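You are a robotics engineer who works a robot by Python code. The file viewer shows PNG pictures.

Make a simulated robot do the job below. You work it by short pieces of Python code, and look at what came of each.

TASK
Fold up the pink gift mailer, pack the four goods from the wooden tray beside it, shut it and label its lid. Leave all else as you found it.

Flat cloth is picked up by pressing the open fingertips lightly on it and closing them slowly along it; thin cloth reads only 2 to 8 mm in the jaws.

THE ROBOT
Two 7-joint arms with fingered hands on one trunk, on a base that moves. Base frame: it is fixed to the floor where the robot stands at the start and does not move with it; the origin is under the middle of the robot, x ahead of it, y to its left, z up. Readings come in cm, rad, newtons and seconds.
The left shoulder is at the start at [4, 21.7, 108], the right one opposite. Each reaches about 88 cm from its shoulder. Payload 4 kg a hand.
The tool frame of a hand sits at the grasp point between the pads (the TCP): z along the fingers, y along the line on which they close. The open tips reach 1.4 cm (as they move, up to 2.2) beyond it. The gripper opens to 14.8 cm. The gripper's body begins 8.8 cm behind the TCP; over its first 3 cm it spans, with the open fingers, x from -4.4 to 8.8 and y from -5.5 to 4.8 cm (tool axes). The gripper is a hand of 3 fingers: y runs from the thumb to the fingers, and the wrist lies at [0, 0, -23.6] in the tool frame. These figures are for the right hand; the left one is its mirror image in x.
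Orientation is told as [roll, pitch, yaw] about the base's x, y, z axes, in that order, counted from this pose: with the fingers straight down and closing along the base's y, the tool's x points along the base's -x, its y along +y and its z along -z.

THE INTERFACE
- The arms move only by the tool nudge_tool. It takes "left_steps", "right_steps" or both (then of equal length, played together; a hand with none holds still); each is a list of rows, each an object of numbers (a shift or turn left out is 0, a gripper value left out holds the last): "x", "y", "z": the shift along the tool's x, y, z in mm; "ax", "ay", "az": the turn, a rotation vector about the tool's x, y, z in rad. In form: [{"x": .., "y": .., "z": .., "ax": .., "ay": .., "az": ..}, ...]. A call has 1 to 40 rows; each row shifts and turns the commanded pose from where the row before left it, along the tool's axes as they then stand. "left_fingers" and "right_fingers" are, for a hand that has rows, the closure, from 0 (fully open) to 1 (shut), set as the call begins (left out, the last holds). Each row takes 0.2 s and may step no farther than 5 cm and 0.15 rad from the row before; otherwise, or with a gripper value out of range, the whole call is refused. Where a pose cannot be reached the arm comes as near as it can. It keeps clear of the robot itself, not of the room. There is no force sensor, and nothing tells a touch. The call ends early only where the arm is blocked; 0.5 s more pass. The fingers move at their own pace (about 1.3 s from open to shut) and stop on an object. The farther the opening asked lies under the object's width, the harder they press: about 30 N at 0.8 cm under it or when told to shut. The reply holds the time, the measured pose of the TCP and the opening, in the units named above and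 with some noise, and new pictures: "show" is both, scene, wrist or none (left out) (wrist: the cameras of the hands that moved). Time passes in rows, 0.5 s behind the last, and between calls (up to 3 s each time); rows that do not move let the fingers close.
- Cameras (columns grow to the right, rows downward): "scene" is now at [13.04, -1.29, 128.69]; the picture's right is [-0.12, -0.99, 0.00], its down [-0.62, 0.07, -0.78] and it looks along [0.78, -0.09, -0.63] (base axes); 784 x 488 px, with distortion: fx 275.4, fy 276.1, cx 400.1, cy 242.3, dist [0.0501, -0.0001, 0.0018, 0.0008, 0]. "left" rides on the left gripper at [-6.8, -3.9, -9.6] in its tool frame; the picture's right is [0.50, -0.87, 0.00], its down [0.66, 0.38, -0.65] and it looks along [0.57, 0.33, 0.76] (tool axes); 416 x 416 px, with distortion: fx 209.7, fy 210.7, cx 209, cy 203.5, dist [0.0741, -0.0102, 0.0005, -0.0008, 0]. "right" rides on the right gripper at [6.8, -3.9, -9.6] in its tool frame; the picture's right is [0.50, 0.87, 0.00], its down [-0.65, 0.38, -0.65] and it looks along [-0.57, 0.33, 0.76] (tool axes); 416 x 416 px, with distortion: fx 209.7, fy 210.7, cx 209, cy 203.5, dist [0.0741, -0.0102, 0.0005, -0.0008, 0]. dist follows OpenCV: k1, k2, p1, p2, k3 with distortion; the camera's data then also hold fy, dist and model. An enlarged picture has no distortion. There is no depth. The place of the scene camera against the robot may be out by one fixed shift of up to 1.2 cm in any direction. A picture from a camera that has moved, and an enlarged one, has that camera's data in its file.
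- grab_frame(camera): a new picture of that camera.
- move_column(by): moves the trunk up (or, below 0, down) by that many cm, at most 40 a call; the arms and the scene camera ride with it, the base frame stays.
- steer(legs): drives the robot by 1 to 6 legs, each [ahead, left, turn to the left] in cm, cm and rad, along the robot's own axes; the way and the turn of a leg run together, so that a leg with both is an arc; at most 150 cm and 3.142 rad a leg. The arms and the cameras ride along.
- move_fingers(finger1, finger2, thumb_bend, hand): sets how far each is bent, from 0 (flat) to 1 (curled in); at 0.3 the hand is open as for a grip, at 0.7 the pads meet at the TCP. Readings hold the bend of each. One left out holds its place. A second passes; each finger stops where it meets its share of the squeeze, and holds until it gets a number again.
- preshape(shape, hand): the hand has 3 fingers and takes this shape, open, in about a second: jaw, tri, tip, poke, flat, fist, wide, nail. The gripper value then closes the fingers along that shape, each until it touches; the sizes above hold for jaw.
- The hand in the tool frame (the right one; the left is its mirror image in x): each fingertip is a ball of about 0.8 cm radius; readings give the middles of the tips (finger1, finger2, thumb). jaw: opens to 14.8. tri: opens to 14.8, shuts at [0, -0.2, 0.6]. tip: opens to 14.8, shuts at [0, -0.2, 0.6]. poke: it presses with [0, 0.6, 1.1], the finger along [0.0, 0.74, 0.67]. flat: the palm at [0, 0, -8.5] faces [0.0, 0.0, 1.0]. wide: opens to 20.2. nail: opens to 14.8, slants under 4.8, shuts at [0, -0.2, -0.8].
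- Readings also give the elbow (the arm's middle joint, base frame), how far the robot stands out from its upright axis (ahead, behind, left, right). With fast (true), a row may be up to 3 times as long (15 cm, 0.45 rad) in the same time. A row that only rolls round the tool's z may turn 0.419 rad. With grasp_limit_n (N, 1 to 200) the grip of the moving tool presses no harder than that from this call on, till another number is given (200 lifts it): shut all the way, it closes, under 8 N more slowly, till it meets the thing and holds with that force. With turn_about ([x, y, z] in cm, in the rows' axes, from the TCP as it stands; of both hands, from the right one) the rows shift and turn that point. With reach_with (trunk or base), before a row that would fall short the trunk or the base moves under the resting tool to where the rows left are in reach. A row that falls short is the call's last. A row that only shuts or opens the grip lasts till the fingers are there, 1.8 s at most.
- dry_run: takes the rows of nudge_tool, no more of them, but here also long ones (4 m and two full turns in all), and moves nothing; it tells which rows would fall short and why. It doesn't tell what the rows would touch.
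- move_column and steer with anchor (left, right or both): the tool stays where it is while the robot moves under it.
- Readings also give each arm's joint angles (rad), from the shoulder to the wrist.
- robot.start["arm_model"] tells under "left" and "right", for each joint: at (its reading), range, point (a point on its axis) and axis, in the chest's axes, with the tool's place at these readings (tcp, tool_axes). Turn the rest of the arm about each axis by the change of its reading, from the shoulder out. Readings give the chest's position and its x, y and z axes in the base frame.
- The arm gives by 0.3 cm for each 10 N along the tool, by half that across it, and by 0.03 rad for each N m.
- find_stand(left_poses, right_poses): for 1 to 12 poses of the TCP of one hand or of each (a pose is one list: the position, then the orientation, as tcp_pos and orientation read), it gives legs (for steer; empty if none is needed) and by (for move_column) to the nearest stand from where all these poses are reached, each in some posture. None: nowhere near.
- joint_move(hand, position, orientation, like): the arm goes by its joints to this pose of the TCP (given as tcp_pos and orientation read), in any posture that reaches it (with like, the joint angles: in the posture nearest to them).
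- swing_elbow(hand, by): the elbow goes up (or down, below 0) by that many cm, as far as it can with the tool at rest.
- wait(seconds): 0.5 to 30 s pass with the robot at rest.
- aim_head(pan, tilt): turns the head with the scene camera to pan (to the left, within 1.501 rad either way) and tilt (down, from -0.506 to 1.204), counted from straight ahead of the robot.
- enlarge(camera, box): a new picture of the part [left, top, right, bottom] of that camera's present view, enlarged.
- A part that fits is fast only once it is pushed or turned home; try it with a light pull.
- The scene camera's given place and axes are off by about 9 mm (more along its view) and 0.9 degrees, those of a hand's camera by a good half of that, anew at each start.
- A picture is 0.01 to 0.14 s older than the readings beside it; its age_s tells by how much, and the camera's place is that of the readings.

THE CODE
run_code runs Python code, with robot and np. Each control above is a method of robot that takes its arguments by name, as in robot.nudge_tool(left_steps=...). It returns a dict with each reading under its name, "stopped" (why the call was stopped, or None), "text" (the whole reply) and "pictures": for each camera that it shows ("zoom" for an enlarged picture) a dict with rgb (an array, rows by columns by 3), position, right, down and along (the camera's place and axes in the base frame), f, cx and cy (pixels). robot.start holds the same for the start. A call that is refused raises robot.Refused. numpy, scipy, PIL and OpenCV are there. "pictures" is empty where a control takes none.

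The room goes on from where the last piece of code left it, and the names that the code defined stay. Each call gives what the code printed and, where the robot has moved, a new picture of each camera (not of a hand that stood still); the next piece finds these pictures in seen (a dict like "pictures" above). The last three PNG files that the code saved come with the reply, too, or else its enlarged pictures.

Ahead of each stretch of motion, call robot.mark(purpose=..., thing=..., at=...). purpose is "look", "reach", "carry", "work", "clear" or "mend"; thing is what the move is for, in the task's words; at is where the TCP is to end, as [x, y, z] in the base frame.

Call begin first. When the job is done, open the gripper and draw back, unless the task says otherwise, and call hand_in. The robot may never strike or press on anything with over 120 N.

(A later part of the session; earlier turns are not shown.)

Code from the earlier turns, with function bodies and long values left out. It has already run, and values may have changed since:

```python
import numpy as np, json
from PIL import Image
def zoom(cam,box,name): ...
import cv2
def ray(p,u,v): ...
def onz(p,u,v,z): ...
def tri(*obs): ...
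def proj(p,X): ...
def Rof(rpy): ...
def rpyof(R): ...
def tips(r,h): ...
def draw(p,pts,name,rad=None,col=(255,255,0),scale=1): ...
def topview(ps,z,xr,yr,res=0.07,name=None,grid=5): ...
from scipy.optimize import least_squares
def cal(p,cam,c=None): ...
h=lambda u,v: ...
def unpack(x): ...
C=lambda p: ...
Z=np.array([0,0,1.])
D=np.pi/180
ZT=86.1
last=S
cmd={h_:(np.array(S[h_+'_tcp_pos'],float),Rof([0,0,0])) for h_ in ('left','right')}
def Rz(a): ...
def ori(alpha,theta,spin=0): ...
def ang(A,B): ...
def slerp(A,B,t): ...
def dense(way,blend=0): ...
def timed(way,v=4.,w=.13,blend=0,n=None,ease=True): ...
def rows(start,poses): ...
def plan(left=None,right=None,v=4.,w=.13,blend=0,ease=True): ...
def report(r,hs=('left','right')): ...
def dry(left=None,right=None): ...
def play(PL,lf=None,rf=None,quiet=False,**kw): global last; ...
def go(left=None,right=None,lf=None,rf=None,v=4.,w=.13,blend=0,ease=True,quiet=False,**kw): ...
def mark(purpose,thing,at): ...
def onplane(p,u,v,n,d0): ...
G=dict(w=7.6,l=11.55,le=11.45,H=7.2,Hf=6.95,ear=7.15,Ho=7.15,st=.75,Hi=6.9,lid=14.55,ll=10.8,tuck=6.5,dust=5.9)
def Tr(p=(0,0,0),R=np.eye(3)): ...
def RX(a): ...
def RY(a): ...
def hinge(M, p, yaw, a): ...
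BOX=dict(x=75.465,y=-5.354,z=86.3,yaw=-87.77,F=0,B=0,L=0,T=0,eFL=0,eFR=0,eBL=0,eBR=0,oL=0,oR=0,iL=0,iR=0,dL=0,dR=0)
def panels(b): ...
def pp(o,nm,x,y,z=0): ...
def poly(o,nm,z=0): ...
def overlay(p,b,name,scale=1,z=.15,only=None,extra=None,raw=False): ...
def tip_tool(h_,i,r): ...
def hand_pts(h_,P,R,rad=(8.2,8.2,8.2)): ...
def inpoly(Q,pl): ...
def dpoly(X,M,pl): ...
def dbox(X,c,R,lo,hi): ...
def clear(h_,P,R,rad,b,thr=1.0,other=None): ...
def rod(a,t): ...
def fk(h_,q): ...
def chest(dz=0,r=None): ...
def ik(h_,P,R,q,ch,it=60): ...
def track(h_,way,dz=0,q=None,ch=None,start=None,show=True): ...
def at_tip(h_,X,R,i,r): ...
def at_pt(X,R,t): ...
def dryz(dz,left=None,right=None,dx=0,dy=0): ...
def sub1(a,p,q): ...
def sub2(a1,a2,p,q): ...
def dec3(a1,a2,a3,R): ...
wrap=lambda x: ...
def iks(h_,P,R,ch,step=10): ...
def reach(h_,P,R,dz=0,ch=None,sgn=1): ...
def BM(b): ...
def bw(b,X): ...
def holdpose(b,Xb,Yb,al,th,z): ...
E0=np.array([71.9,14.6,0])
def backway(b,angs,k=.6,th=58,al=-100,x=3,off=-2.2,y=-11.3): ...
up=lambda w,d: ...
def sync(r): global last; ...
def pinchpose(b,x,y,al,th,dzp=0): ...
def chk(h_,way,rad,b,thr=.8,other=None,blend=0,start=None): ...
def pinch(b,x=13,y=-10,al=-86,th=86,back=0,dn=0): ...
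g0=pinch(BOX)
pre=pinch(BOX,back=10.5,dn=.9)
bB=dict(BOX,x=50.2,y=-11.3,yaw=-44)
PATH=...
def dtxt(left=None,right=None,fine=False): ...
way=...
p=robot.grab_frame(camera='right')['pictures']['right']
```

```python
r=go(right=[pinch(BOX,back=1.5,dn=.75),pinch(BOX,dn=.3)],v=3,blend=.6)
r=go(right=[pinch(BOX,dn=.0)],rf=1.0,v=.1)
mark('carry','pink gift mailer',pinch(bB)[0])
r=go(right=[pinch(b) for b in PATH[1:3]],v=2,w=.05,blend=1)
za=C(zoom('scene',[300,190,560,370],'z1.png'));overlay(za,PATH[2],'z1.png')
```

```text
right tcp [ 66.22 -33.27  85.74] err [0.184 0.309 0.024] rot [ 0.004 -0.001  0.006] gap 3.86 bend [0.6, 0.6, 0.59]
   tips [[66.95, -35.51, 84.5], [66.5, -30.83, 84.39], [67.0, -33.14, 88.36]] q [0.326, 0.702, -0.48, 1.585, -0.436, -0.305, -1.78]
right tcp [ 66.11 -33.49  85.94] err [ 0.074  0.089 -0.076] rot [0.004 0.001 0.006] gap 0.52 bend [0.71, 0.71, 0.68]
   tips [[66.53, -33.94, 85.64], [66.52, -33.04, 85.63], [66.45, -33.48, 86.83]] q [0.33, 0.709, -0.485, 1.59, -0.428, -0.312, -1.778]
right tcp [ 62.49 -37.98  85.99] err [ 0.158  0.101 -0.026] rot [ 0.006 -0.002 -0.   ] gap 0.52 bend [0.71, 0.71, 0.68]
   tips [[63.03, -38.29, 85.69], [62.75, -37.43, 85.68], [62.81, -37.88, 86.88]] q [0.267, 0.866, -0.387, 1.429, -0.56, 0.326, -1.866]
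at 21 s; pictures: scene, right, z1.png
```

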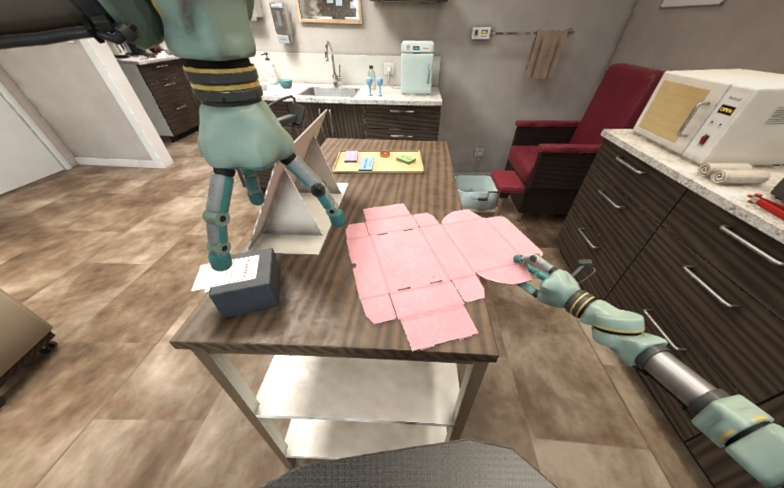

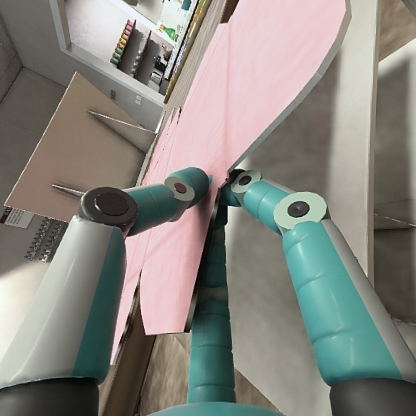

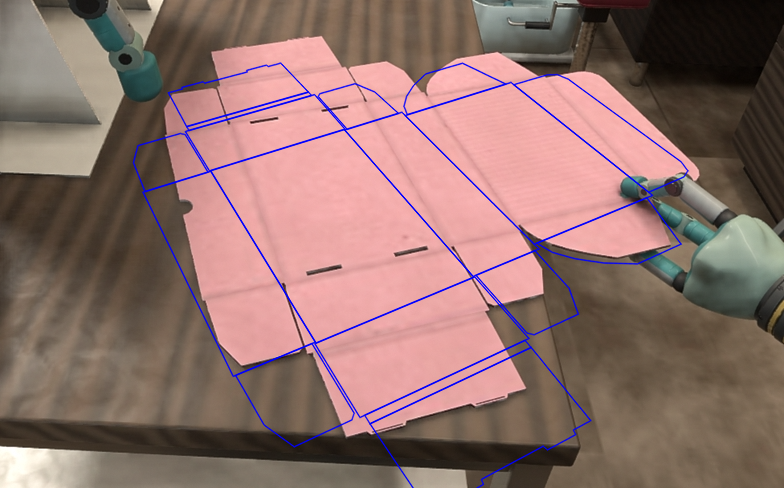

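```python
def fitbox(b,obs,free,show=True):
    def f(x):
        bb=dict(b,**dict(zip(free,x)));o=panels(bb)
        return np.r_[np.concatenate([proj(p,pp(o,nm,a,c,zz[0] if zz else .15))[0]-uv for p,nm,a,c,uv,*zz in obs]),[(x[i]-b[k])*.01 for i,k in enumerate(free)]]
    s=least_squares(f,[b[k] for k in free]);bb=dict(b,**{k:float(v) for k,v in zip(free,s.x)})
    if show: print({k:round(bb[k],2) for k in free},'res',np.round(s.fun[:2*len(obs)],1))
    return bb
hi=G['Hi']
b1=fitbox(PATH[2],[(za,'iR',hi,-7.03,(346,437)),(za,'iR',hi,7.03,(526,388)),(za,'iL',hi,7.03,(212,52)),(za,'iL',hi,-7.03,(323,38))],['x','y','yaw'])
overlay(za,b1,'z1.png',2,extra=tips(last,'right'))
o=panels(b1);print('pinch in lid frame',np.linalg.inv(o['lid'][0])@np.r_[tips(last,'right')[2],1])
```

```text
{'x': 68.36, 'y': -9.05, 'yaw': -81.04} res [ 0.3 -0.3 -0.2  0.9  0.4  0.1 -0.6 -1.5]
pinch in lid frame [12.806 -9.981  0.58   1.   ]
at 21 s; pictures: z1.png
```

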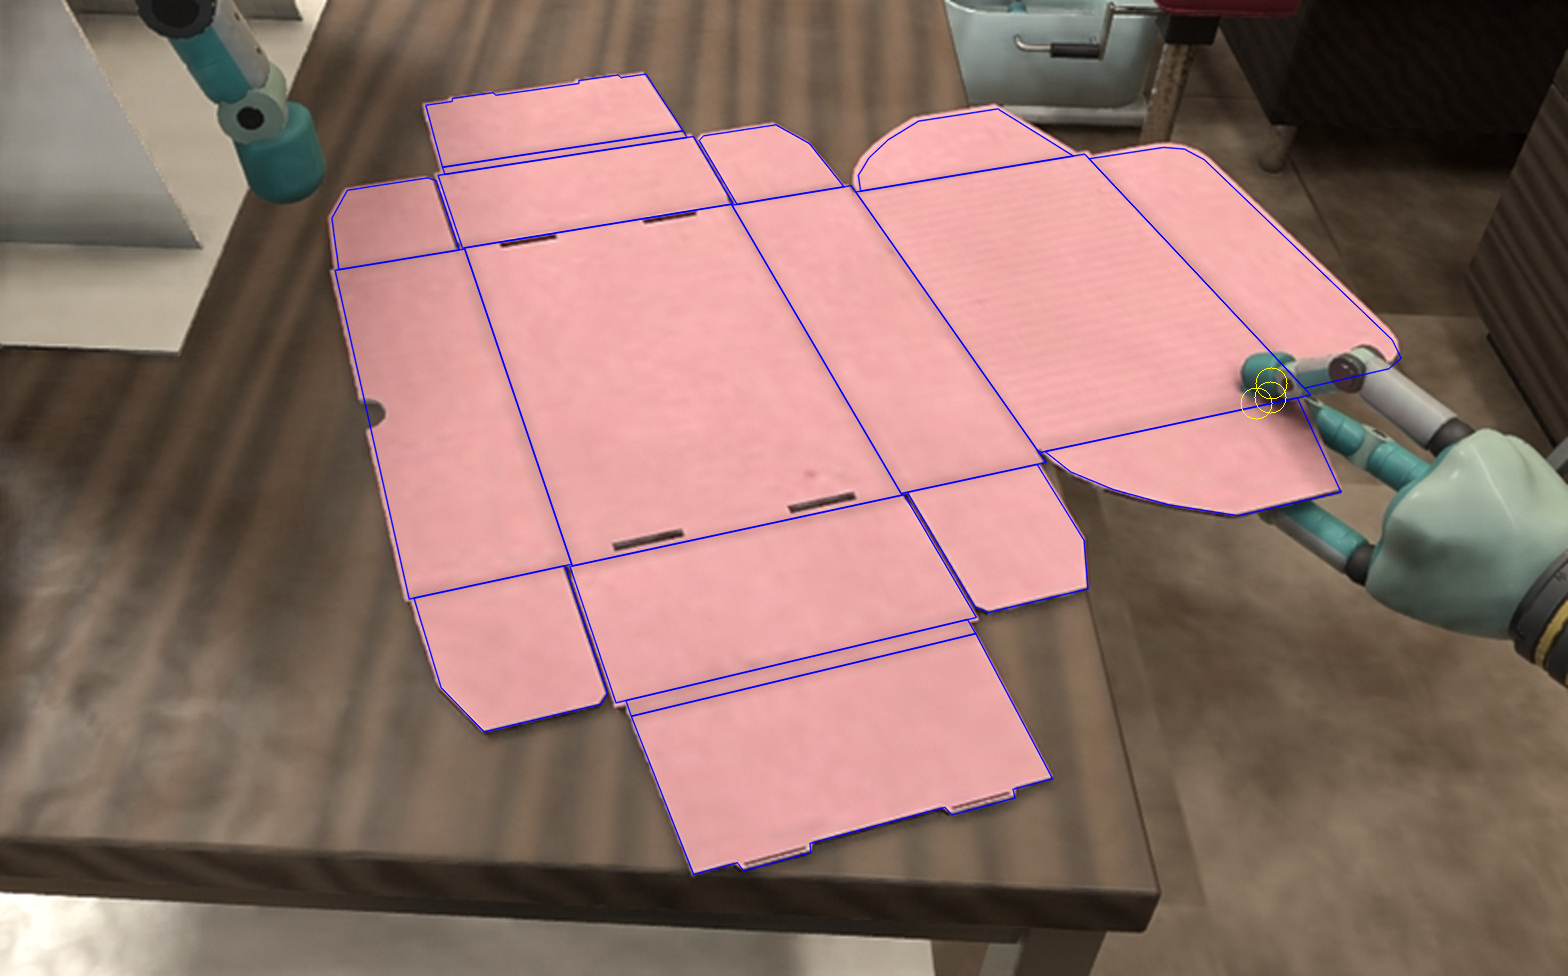

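```python
BOX0=dict(BOX);BOX=b1
Xn=bw(BOX,[-16.3,-7,ZT+3.0]);Rn=ori(BOX['yaw']+180+15,8)
way=[(np.array([56,6,100]),slerp(cmd['left'][1],Rn,.7)),(Xn,Rn)]
print(Xn,reach('left',Xn,Rn),dtxt(left=way),chk('left',way,(3,)*3,BOX,4))
mark('reach','pink gift mailer front wall',Xn)
r=robot.preshape(shape='nail',hand='left');last=r
r=go(left=way,lf=.76,blend=4);print(r['left_fingertips'])
u,v=proj(C(robot.grab_frame(camera='scene')['pictures']['scene']),Xn)[0]
za=C(zoom('scene',[int(u-65),int(v-55),int(u+65),int(v+26)],'z1.png'))
zb=zoom('left',[120,110,300,290],'z2.png');Image.fromarray(cv2.resize(zb['rgb'],None,fx=2,fy=2,interpolation=cv2.INTER_CUBIC)).save('z2.png')
```

```text
[58.91   5.956 89.1  ] d=55 sw [30, 140] best 90 mg 0.72 q [1.51, 0.32, -1.59, 1.29, -2.09, 1.66, -0.68] every row is in reach {'F': ('f2t', 1.62, 30, [58.9, 6.0, 89.1]), 'eFR': ('f1t', 2.66, 30, [58.9, 6.0, 89.1]), 'table': ('f0t', 1.35, 30, [58.9, 6.0, 89.1])}
left tcp [58.98  5.95 89.05] err [ 0.07  -0.006 -0.05 ] rot [-0.001  0.001  0.005] gap 3.53 bend [0.65, 0.65, 0.53]
   tips [[60.33, 8.18, 89.66], [56.35, 6.29, 89.6], [60.0, 3.72, 90.15]] q [1.522, 0.333, -1.595, 1.323, -2.082, 1.651, -0.658]
[[-2.15, 1.38, -0.81], [2.26, 1.3, -0.74], [-0.01, -2.58, -0.75]]
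at 25 s; pictures: scene, left, z1.png, z2.png
```

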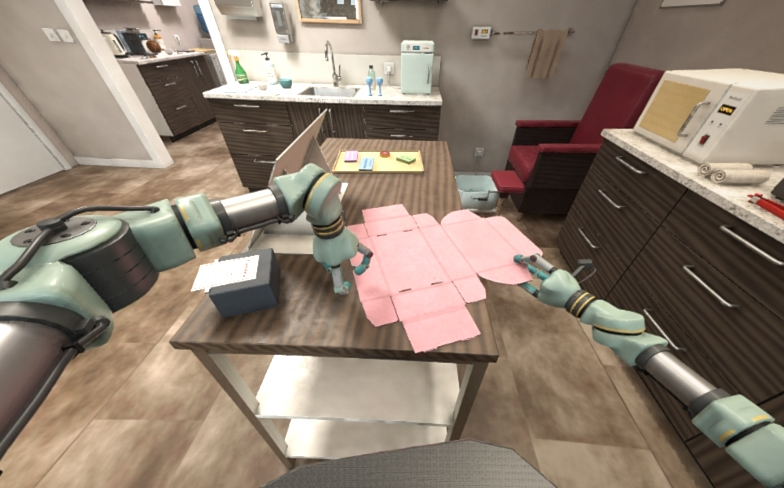

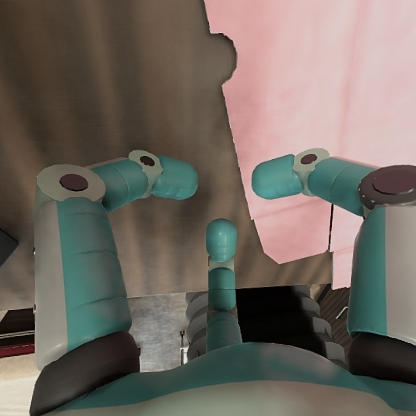

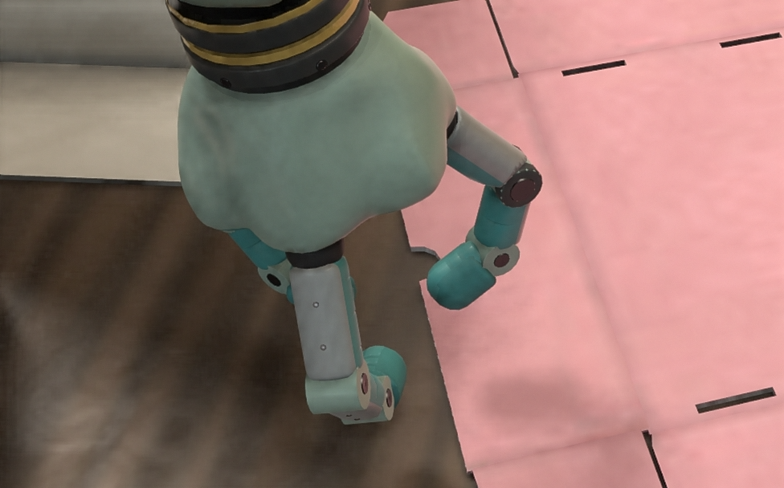

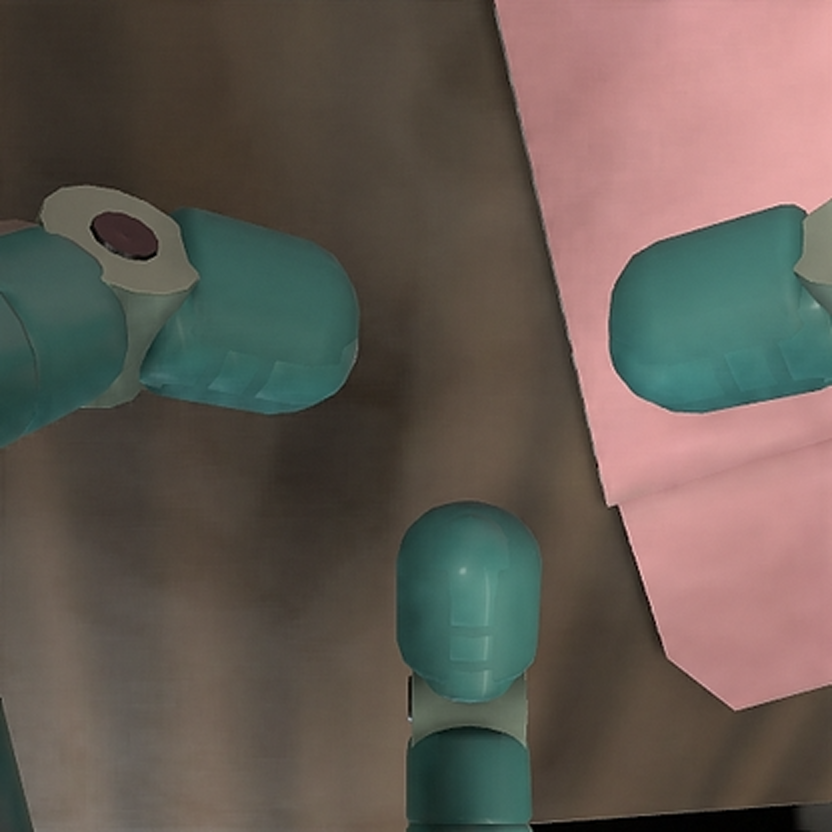

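```python
P,R=cmd['left']
mark('work','pink gift mailer front wall',P-[0,0,2.7])
r=go(left=[(P-[0,0,2.35],R)],v=1.5)
r=go(left=[(P-[0,0,2.8],R)],v=.6)
Mb=np.linalg.inv(BM(BOX));print([(Mb@np.r_[t,1])[:3] for t in tips(last,'left')])
```

```text
left tcp [58.8   5.95 86.65] err [-0.11  -0.006 -0.1  ] rot [-0.    -0.     0.001] gap 3.53 bend [0.65, 0.65, 0.53]
   tips [[60.16, 8.18, 87.26], [56.17, 6.3, 87.2], [59.81, 3.72, 87.75]] q [1.471, 0.33, -1.578, 1.316, -2.121, 1.635, -0.654]
left tcp [58.78  5.93 86.41] err [-0.13  -0.026  0.11 ] rot [-0.001  0.002  0.001] gap 3.53 bend [0.65, 0.65, 0.53]
   tips [[60.14, 8.16, 87.02], [56.15, 6.28, 86.97], [59.79, 3.7, 87.51]] q [1.466, 0.328, -1.58, 1.314, -2.124, 1.63, -0.651]
[array([-18.282,  -5.439,  87.015]), array([-17.051,  -9.675,  86.966]), array([-13.932,  -6.485,  87.513])]
at 28 s; pictures: scene, left
```

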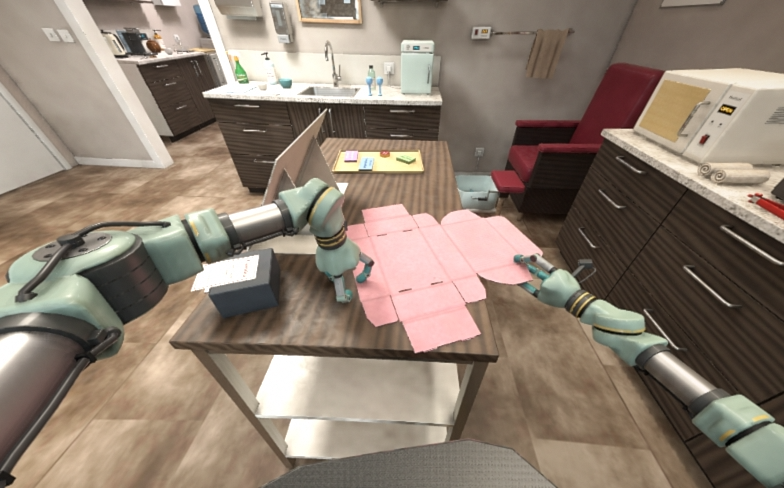

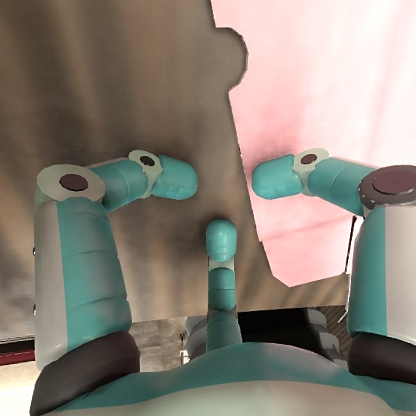

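```python
Xb=BM(BOX)[:3,0]
P,R=cmd['left']
r=go(left=[(P+Xb*2.2,R)],v=1.)
print([(Mb@np.r_[t,1])[:3] for t in tips(last,'left')]);report(r,['right'])
def zoomh(cam,box,name,s=2):
    z=zoom(cam,box,name);Image.fromarray(cv2.resize(z['rgb'],None,fx=s,fy=s,interpolation=cv2.INTER_CUBIC)).save(name);return cal(z,cam)
def zs(X,hw,name,hh=None):
    p=C(robot.grab_frame(camera='scene')['pictures']['scene']);u,v=proj(p,X)[0];hh=hh or hw*488/784
    return C(zoom('scene',[int(max(0,u-hw)),int(max(0,v-hh)),int(min(784,u+hw)),int(min(488,v+hh))],name))
za=zs(tips(last,'left')[1],60,'z1.png');zb=zoomh('left',[140,130,300,290],'z2.png')
```

```text
left tcp [59.3   3.93 86.31] err [0.047 0.147 0.01 ] rot [0.001 0.002 0.001] gap 3.6 bend [0.65, 0.64, 0.53]
   tips [[60.66, 6.16, 86.92], [56.67, 4.47, 86.9], [60.31, 1.69, 87.41]] q [1.466, 0.271, -1.583, 1.262, -2.122, 1.628, -0.648]
[array([-16.224,  -5.237,  86.918]), array([-15.185,  -9.441,  86.905]), array([-11.873,  -6.282,  87.408])]
right tcp [ 62.39 -38.14  86.01] err [ 0.058 -0.059 -0.006] rot [ 0.006 -0.002 -0.   ] gap 0.52 bend [0.71, 0.71, 0.68]
   tips [[62.93, -38.45, 85.71], [62.65, -37.59, 85.7], [62.71, -38.04, 86.9]] q [0.267, 0.867, -0.386, 1.431, -0.559, 0.325, -1.864]
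at 29 s; pictures: scene, left, z1.png, z2.png
```

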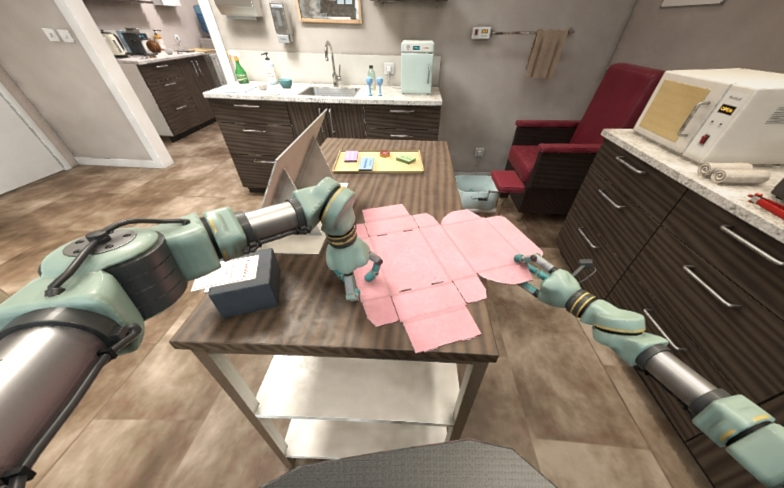

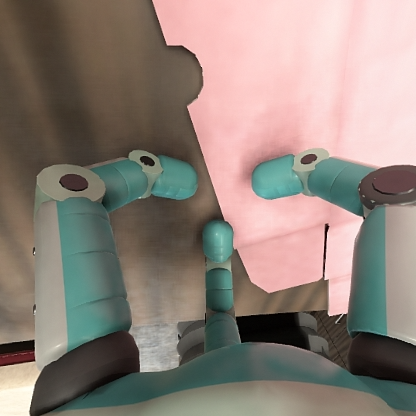

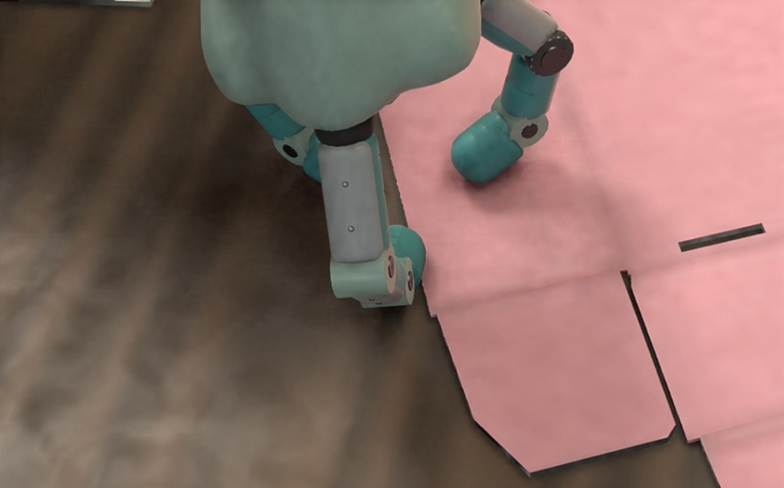

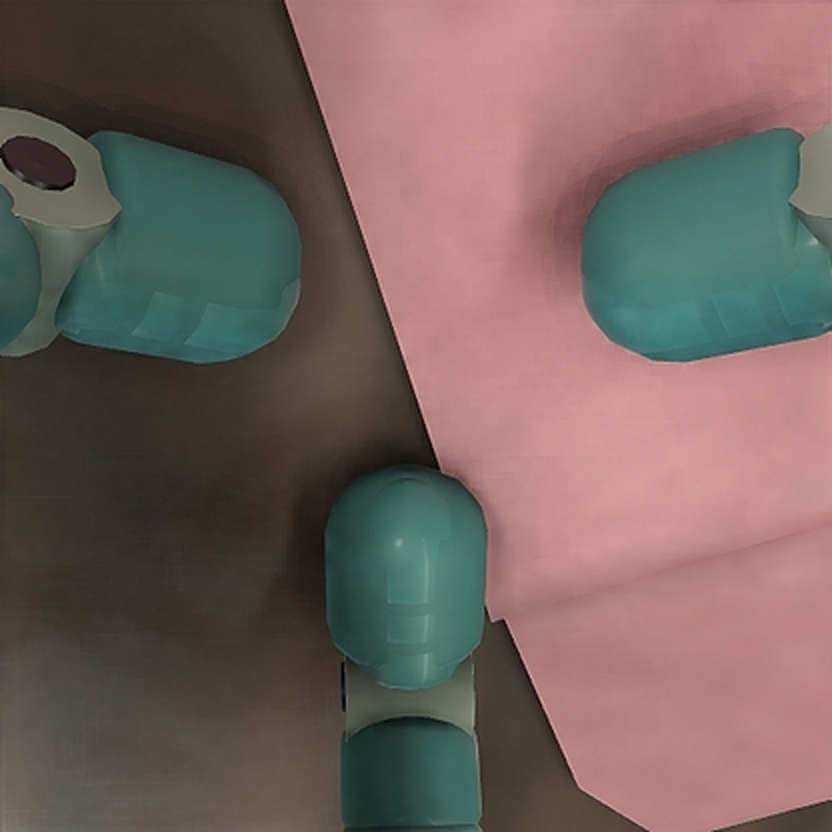

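```python
P,R=cmd['left']
r=go(left=[(P+Xb*.25+[0,0,1.3],R)],v=.3)
print([(Mb@np.r_[t,1])[:3] for t in tips(last,'left')]);report(r,['right'])
za=zs(tips(last,'left')[1],60,'z1.png');zb=zoomh('left',[140,130,300,290],'z2.png')
```

```text
left tcp [59.2   3.73 87.54] err [-0.092  0.194 -0.06 ] rot [ 0.002  0.002 -0.   ] gap 3.64 bend [0.65, 0.65, 0.53]
   tips [[60.57, 5.95, 88.15], [56.55, 4.24, 88.19], [60.21, 1.49, 88.64]] q [1.489, 0.271, -1.581, 1.267, -2.114, 1.649, -0.651]
[array([-16.04 ,  -5.365,  88.152]), array([-14.975,  -9.593,  88.188]), array([-11.689,  -6.415,  88.635])]
right tcp [ 62.5  -38.2   86.04] err [ 0.168 -0.119  0.024] rot [ 0.005 -0.002 -0.003] gap 0.53 bend [0.71, 0.71, 0.68]
   tips [[63.04, -38.51, 85.74], [62.76, -37.65, 85.73], [62.82, -38.1, 86.93]] q [0.267, 0.869, -0.384, 1.429, -0.559, 0.325, -1.864]
at 31 s; pictures: scene, left, z1.png, z2.png
```

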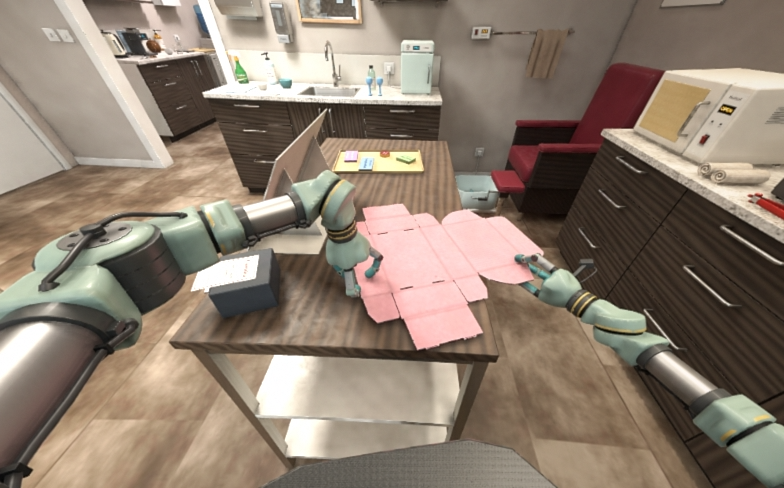

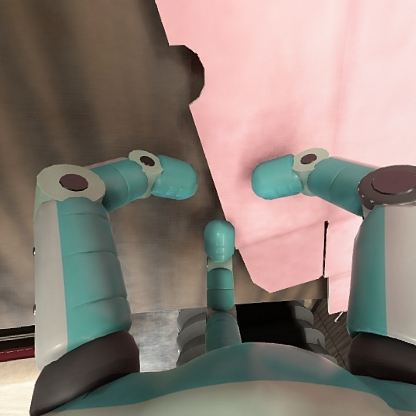

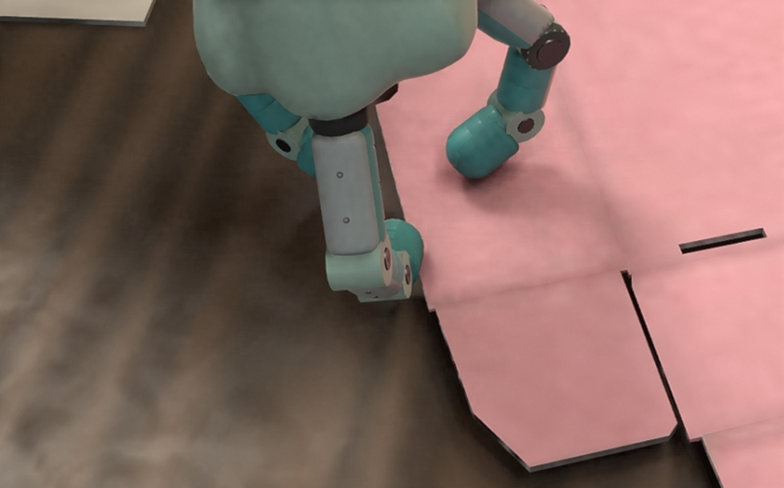

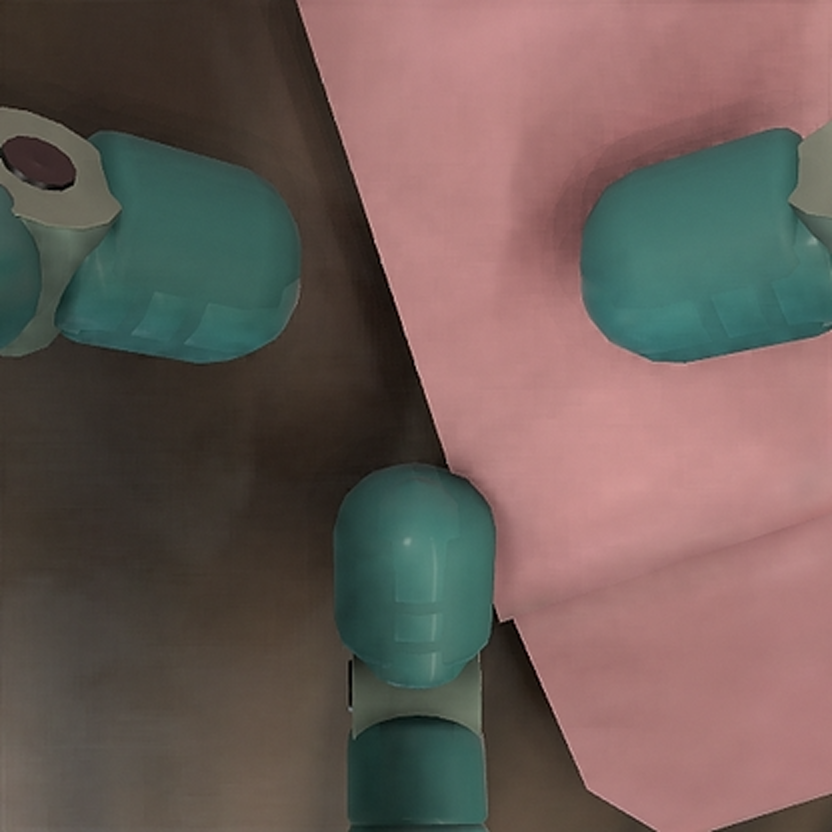

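```python
Pn=cmd['right'][0]+cmd['right'][1]@[0,-.32,.4]
def turnway(dyaw,dP,dyr,n=8):
    L=[];Rr=[];Bs=[]
    for t in np.linspace(0,1,n+1)[1:]:
        Q=Rz(dyaw*t);c=Pn+np.array([*dP,0])*t
        L.append((c+Q@(cmd['left'][0]-Pn),Q@cmd['left'][1]))
        Q2=Rz(dyr*t);Rr.append((c+Q2@(cmd['right'][0]-Pn),Q2@cmd['right'][1]))
        x=c+Q@(np.array([BOX['x'],BOX['y'],Pn[2]])-Pn);Bs.append(dict(BOX,x=x[0],y=x[1],yaw=BOX['yaw']+dyaw*t))
    return L,Rr,Bs
L,Rr,Bs=turnway(43,(3.8,1.6),19,16)
for i in (3,7,11,15):
    b=Bs[i];o=panels(b);X=np.concatenate([poly(o,k) for k in o])
    print(round(b['x'],1),round(b['y'],1),round(b['yaw']),'easel %.1f'%dbox(X,E0,Rz(-10),(0,0,0),(41,18,200)).min(),clear('right',*Rr[i],(1.3,)*3,None,9),L[i][0])
    print('    L',reach('left',*L[i]));print('    R',reach('right',*Rr[i]))
print(dtxt(left=L,right=Rr))
```

```text
63.8 -8.1 -70 easel 3.3 {'table': ('f1t', 8.8)} [52.571  2.569 87.6  ]
    L d=50 sw [60, 150] best 100 mg 0.72 q [1.6, 0.32, -1.78, 1.59, -2.01, 1.47, -0.11]
    R d=55 sw [-40, 110] best 60 mg 1.20 q [0.32, 0.8, -0.31, 1.3, -0.86, 0.55, -1.76]
59.3 -8.2 -60 easel 2.2 {'table': ('f1t', 8.3)} [46.24   0.196 87.6  ]
    L d=44 sw [70, 150] best 100 mg 0.68 q [1.61, 0.3, -1.79, 1.83, -2.12, 1.5, 0.34]
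    R d=57 sw [-30, 120] best 60 mg 1.14 q [0.42, 0.79, -0.37, 1.18, -0.85, 0.72, -1.86]
54.9 -9.3 -49 easel 2.2 {'table': ('f1t', 7.8)} [40.554 -3.486 87.6  ]
    L d=41 sw [50, 160] best 100 mg 0.55 q [1.61, 0.19, -1.79, 1.97, -2.21, 1.57, 0.76]
    R d=59 sw [-30, 140] best 40 mg 0.99 q [0.47, 0.63, -0.09, 1.02, -1.32, 1.06, -1.84]
51.0 -11.4 -38 easel 7.0 {'table': ('f1t', 7.31)} [35.745 -8.335 87.6  ]
    L d=41 sw [70, 160] best 90 mg 0.43 q [1.48, 0.03, -1.66, 1.99, -2.41, 1.84, 0.98]
    R d=61 sw [-30, 150] best 10 mg 0.80 q [0.61, 0.45, 0.32, 0.83, -1.92, 1.51, -2.0]
every row is in reach
at 31 s; pictures: scene
```

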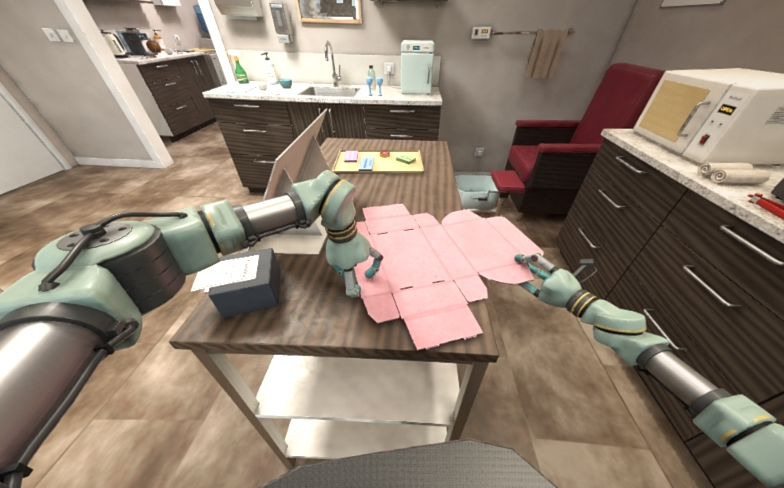

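```python
def turnway(dyaw,dP,dyr,n=8):
    L=[];Rr=[];Bs=[]
    for t in np.linspace(0,1,n+1)[1:]:
        Q=Rz(dyaw*t);c=Pn+np.array([*dP,0])*t**3
        L.append((c+Q@(cmd['left'][0]-Pn),Q@cmd['left'][1]))
        Q2=Rz(dyr*t);Rr.append((c+Q2@(cmd['right'][0]-Pn),Q2@cmd['right'][1]))
        x=c+Q@(np.array([BOX['x'],BOX['y'],Pn[2]])-Pn);Bs.append(dict(BOX,x=x[0],y=x[1],yaw=BOX['yaw']+dyaw*t))
    return L,Rr,Bs
L,Rr,Bs=turnway(43,(5.6,2.2),15,200)
N=20;s=(1-np.cos(np.pi*np.arange(1,N+1)/N))/2;idx=np.clip(np.round(s*200).astype(int)-1,0,199)
PL={'left':[L[i] for i in idx],'right':[Rr[i] for i in idx]}
ez=[]
for i in idx:
    o=panels(Bs[i]);X=np.concatenate([poly(o,k) for k in o]);X=np.concatenate([np.linspace(X[j],X[j+1],6) for j in range(len(X)-1)]);ez.append(dbox(X,E0,Rz(-10),(0,0,0),(41,18,200)).min())
t=dtxt(left=PL['left'],right=PL['right']);print(np.round(ez,1),t,Bs[-1]['x'],Bs[-1]['y'],reach('right',*Rr[-1]),clear('right',*Rr[-1],(1.3,)*3,None,9))
if t.startswith('every') and min(ez)>1.2:
    mark('carry','pink gift mailer',L[-1][0])
    r=play(PL);BOX=Bs[-1]
    za=zs([BOX['x'],BOX['y'],86],170,'z1.png');overlay(za,BOX,'z1.png',2,extra=tips(last,'left'))
```

```text
[5.3 5.1 4.9 4.6 4.4 4.1 3.8 3.6 3.5 2.9 2.5 2.2 2.3 3.  3.8 4.3 4.8 5.2 5.4 5.4] every row is in reach 52.766914540873735 -10.756129091841519 d=61 sw [-40, 150] best 20 mg 0.84 q [0.59, 0.48, 0.14, 0.87, -1.69, 1.27, -1.9] {'table': ('f1t', 6.35)}
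left tcp [37.33 -7.57 87.52] err [-0.215  0.165 -0.08 ] rot [ 0.006  0.003 -0.013] gap 3.54 bend [0.65, 0.65, 0.53]
   tips [[36.84, -5.01, 88.15], [35.15, -8.98, 88.13], [39.58, -8.55, 88.61]] q [1.382, 0.065, -1.55, 1.969, -2.55, 2.014, 0.801]
right tcp [ 68.21 -36.11  86.1 ] err [ 0.221 -0.135  0.084] rot [0.007 0.003 0.009] gap 0.52 bend [0.71, 0.72, 0.68]
   tips [[68.94, -36.33, 85.76], [68.21, -35.5, 85.78], [68.49, -35.93, 86.99]] q [0.672, 0.744, -0.609, 0.864, -0.759, 0.949, -2.061]
at 35 s; pictures: scene, right, left, z1.png
```

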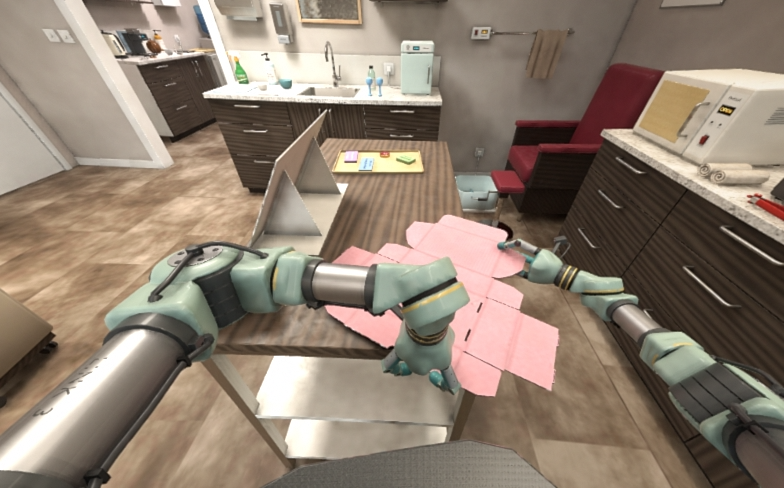

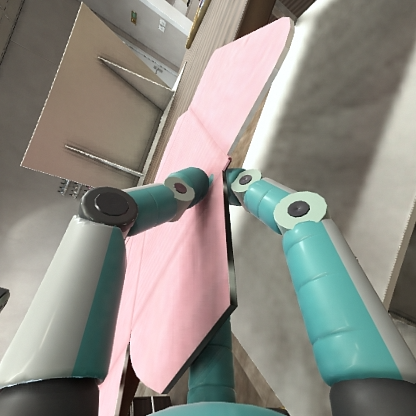

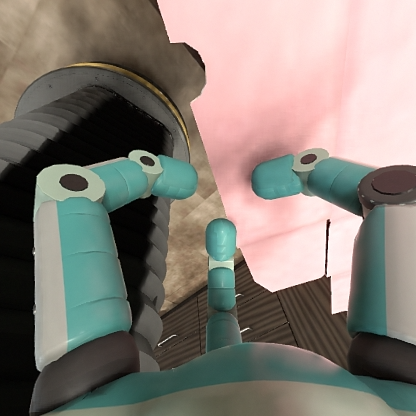

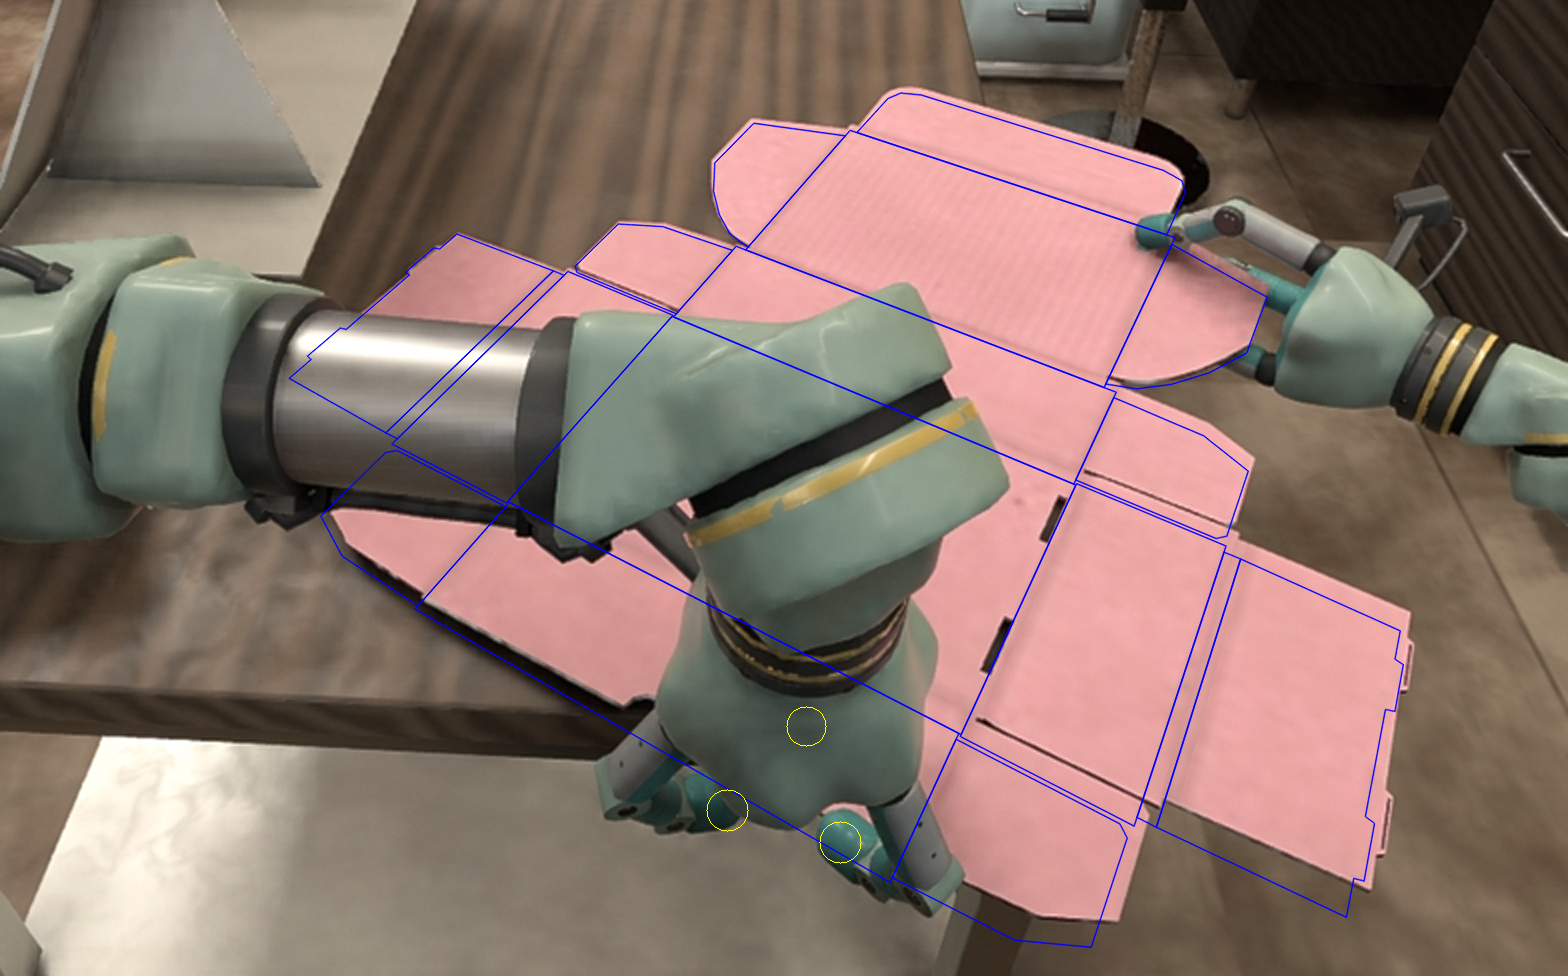

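```python
Xb=BM(BOX)[:3,0];Yb=BM(BOX)[:3,1];PL0,RL0=cmd['left']
def farc(ph,dr=0):
    r_=6.95-dr;return (PL0+Xb*(6.95*np.cos(11*D)-r_*np.cos(ph*D))+Z*(r_*np.sin(ph*D)-6.95*np.sin(11*D)),RL0)
mark('work','pink gift mailer front wall',farc(110)[0])
r=go(left=[farc(a) for a in range(15,56,5)],v=.7);report(r,['right'])
za=zs([BOX['x'],BOX['y'],86],170,'z1.png');overlay(za,dict(BOX,F=58),'z1.png',2,extra=tips(last,'left'))
```

```text
left tcp [38.83 -9.14 92.09] err [-0.949  0.343  0.123] rot [ 0.006  0.01  -0.016] gap 3.66 bend [0.65, 0.65, 0.53]
   tips [[38.36, -6.58, 92.72], [36.32, -10.06, 92.81], [41.08, -10.13, 93.16]] q [1.473, 0.028, -1.484, 1.881, -2.452, 2.04, 0.73]
right tcp [ 68.51 -36.54  86.15] err [ 0.521 -0.565  0.134] rot [ 0.006  0.001 -0.002] gap 0.52 bend [0.71, 0.72, 0.68]
   tips [[69.21, -36.71, 85.74], [68.6, -36.08, 85.77], [68.79, -36.36, 87.04]] q [0.677, 0.742, -0.607, 0.85, -0.759, 0.948, -2.061]
at 38 s; pictures: scene, left, z1.png
```

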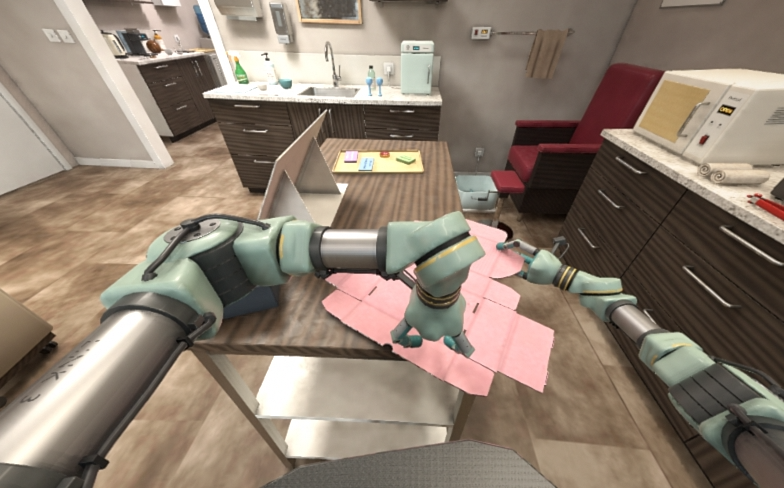

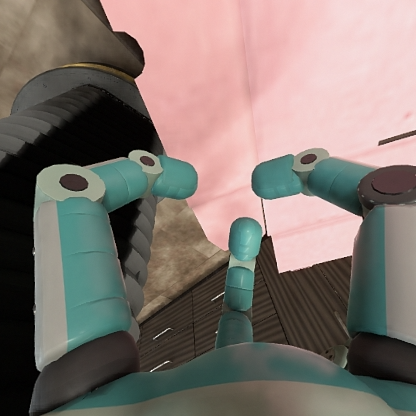

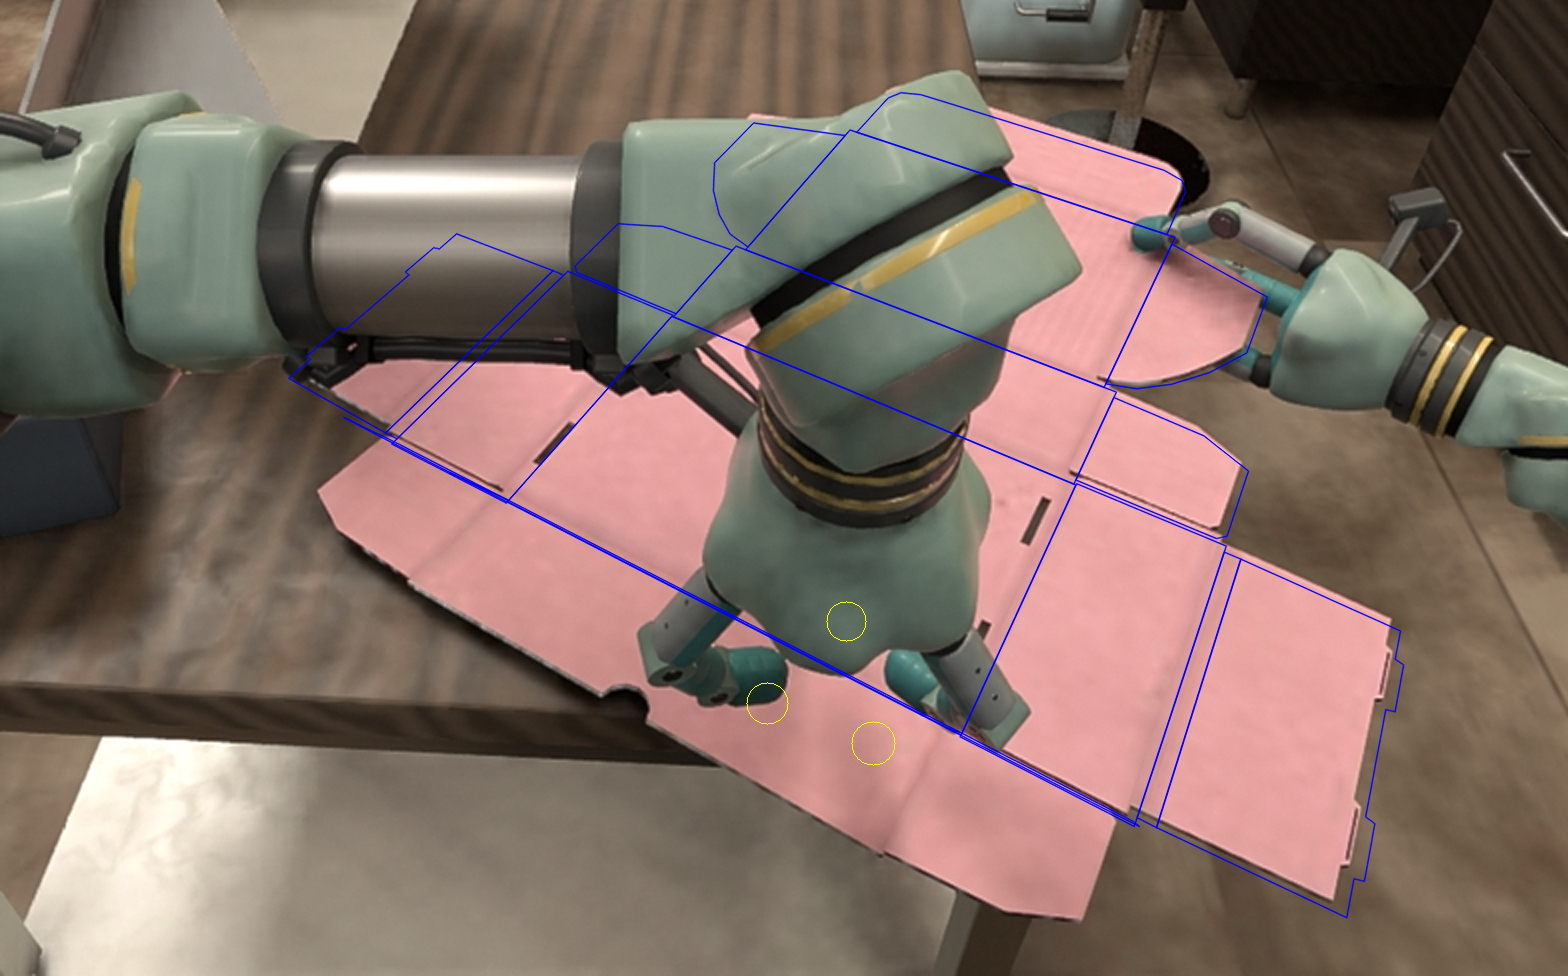

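```python
Hf=G['Hf']
b2=fitbox(BOX,[(za,'iR',hi,-7.03,h(1334,899)),(za,'iR',hi,7.03,h(1391,619)),(za,'base',-7.78,11.57,h(502,489)),(za,'base',7.78,-11.57,h(1070,472)),(za,'F',Hf,11.45,h(882,853)),(za,'F',Hf,-11.45,h(409,582)),(za,'eFL',7.15,5.3,h(318,492)),(za,'eFR',7.15,-5.3,h(1081,919)),(za,'lid',0,-10.8,h(1099,380))],['x','y','yaw','F'])
overlay(za,b2,'z1.png',2)
p=cal(seen['left'],'left');overlay(p,b2,'z2.png',2)
zb=zoomh('right',[100,0,330,400],'z3.png')
```

```text
{'x': 53.51, 'y': -10.67, 'yaw': -38.39, 'F': 6.3} res [-1.1  0.6 -0.7  0.2  0.3  0.6  0.2  0.   0.2 -0.3  1.1 -0.1  0.3  0.4  0.3  0.3 -0.4 -0.8]
at 38 s; pictures: z1.png, z2.png, z3.png
```

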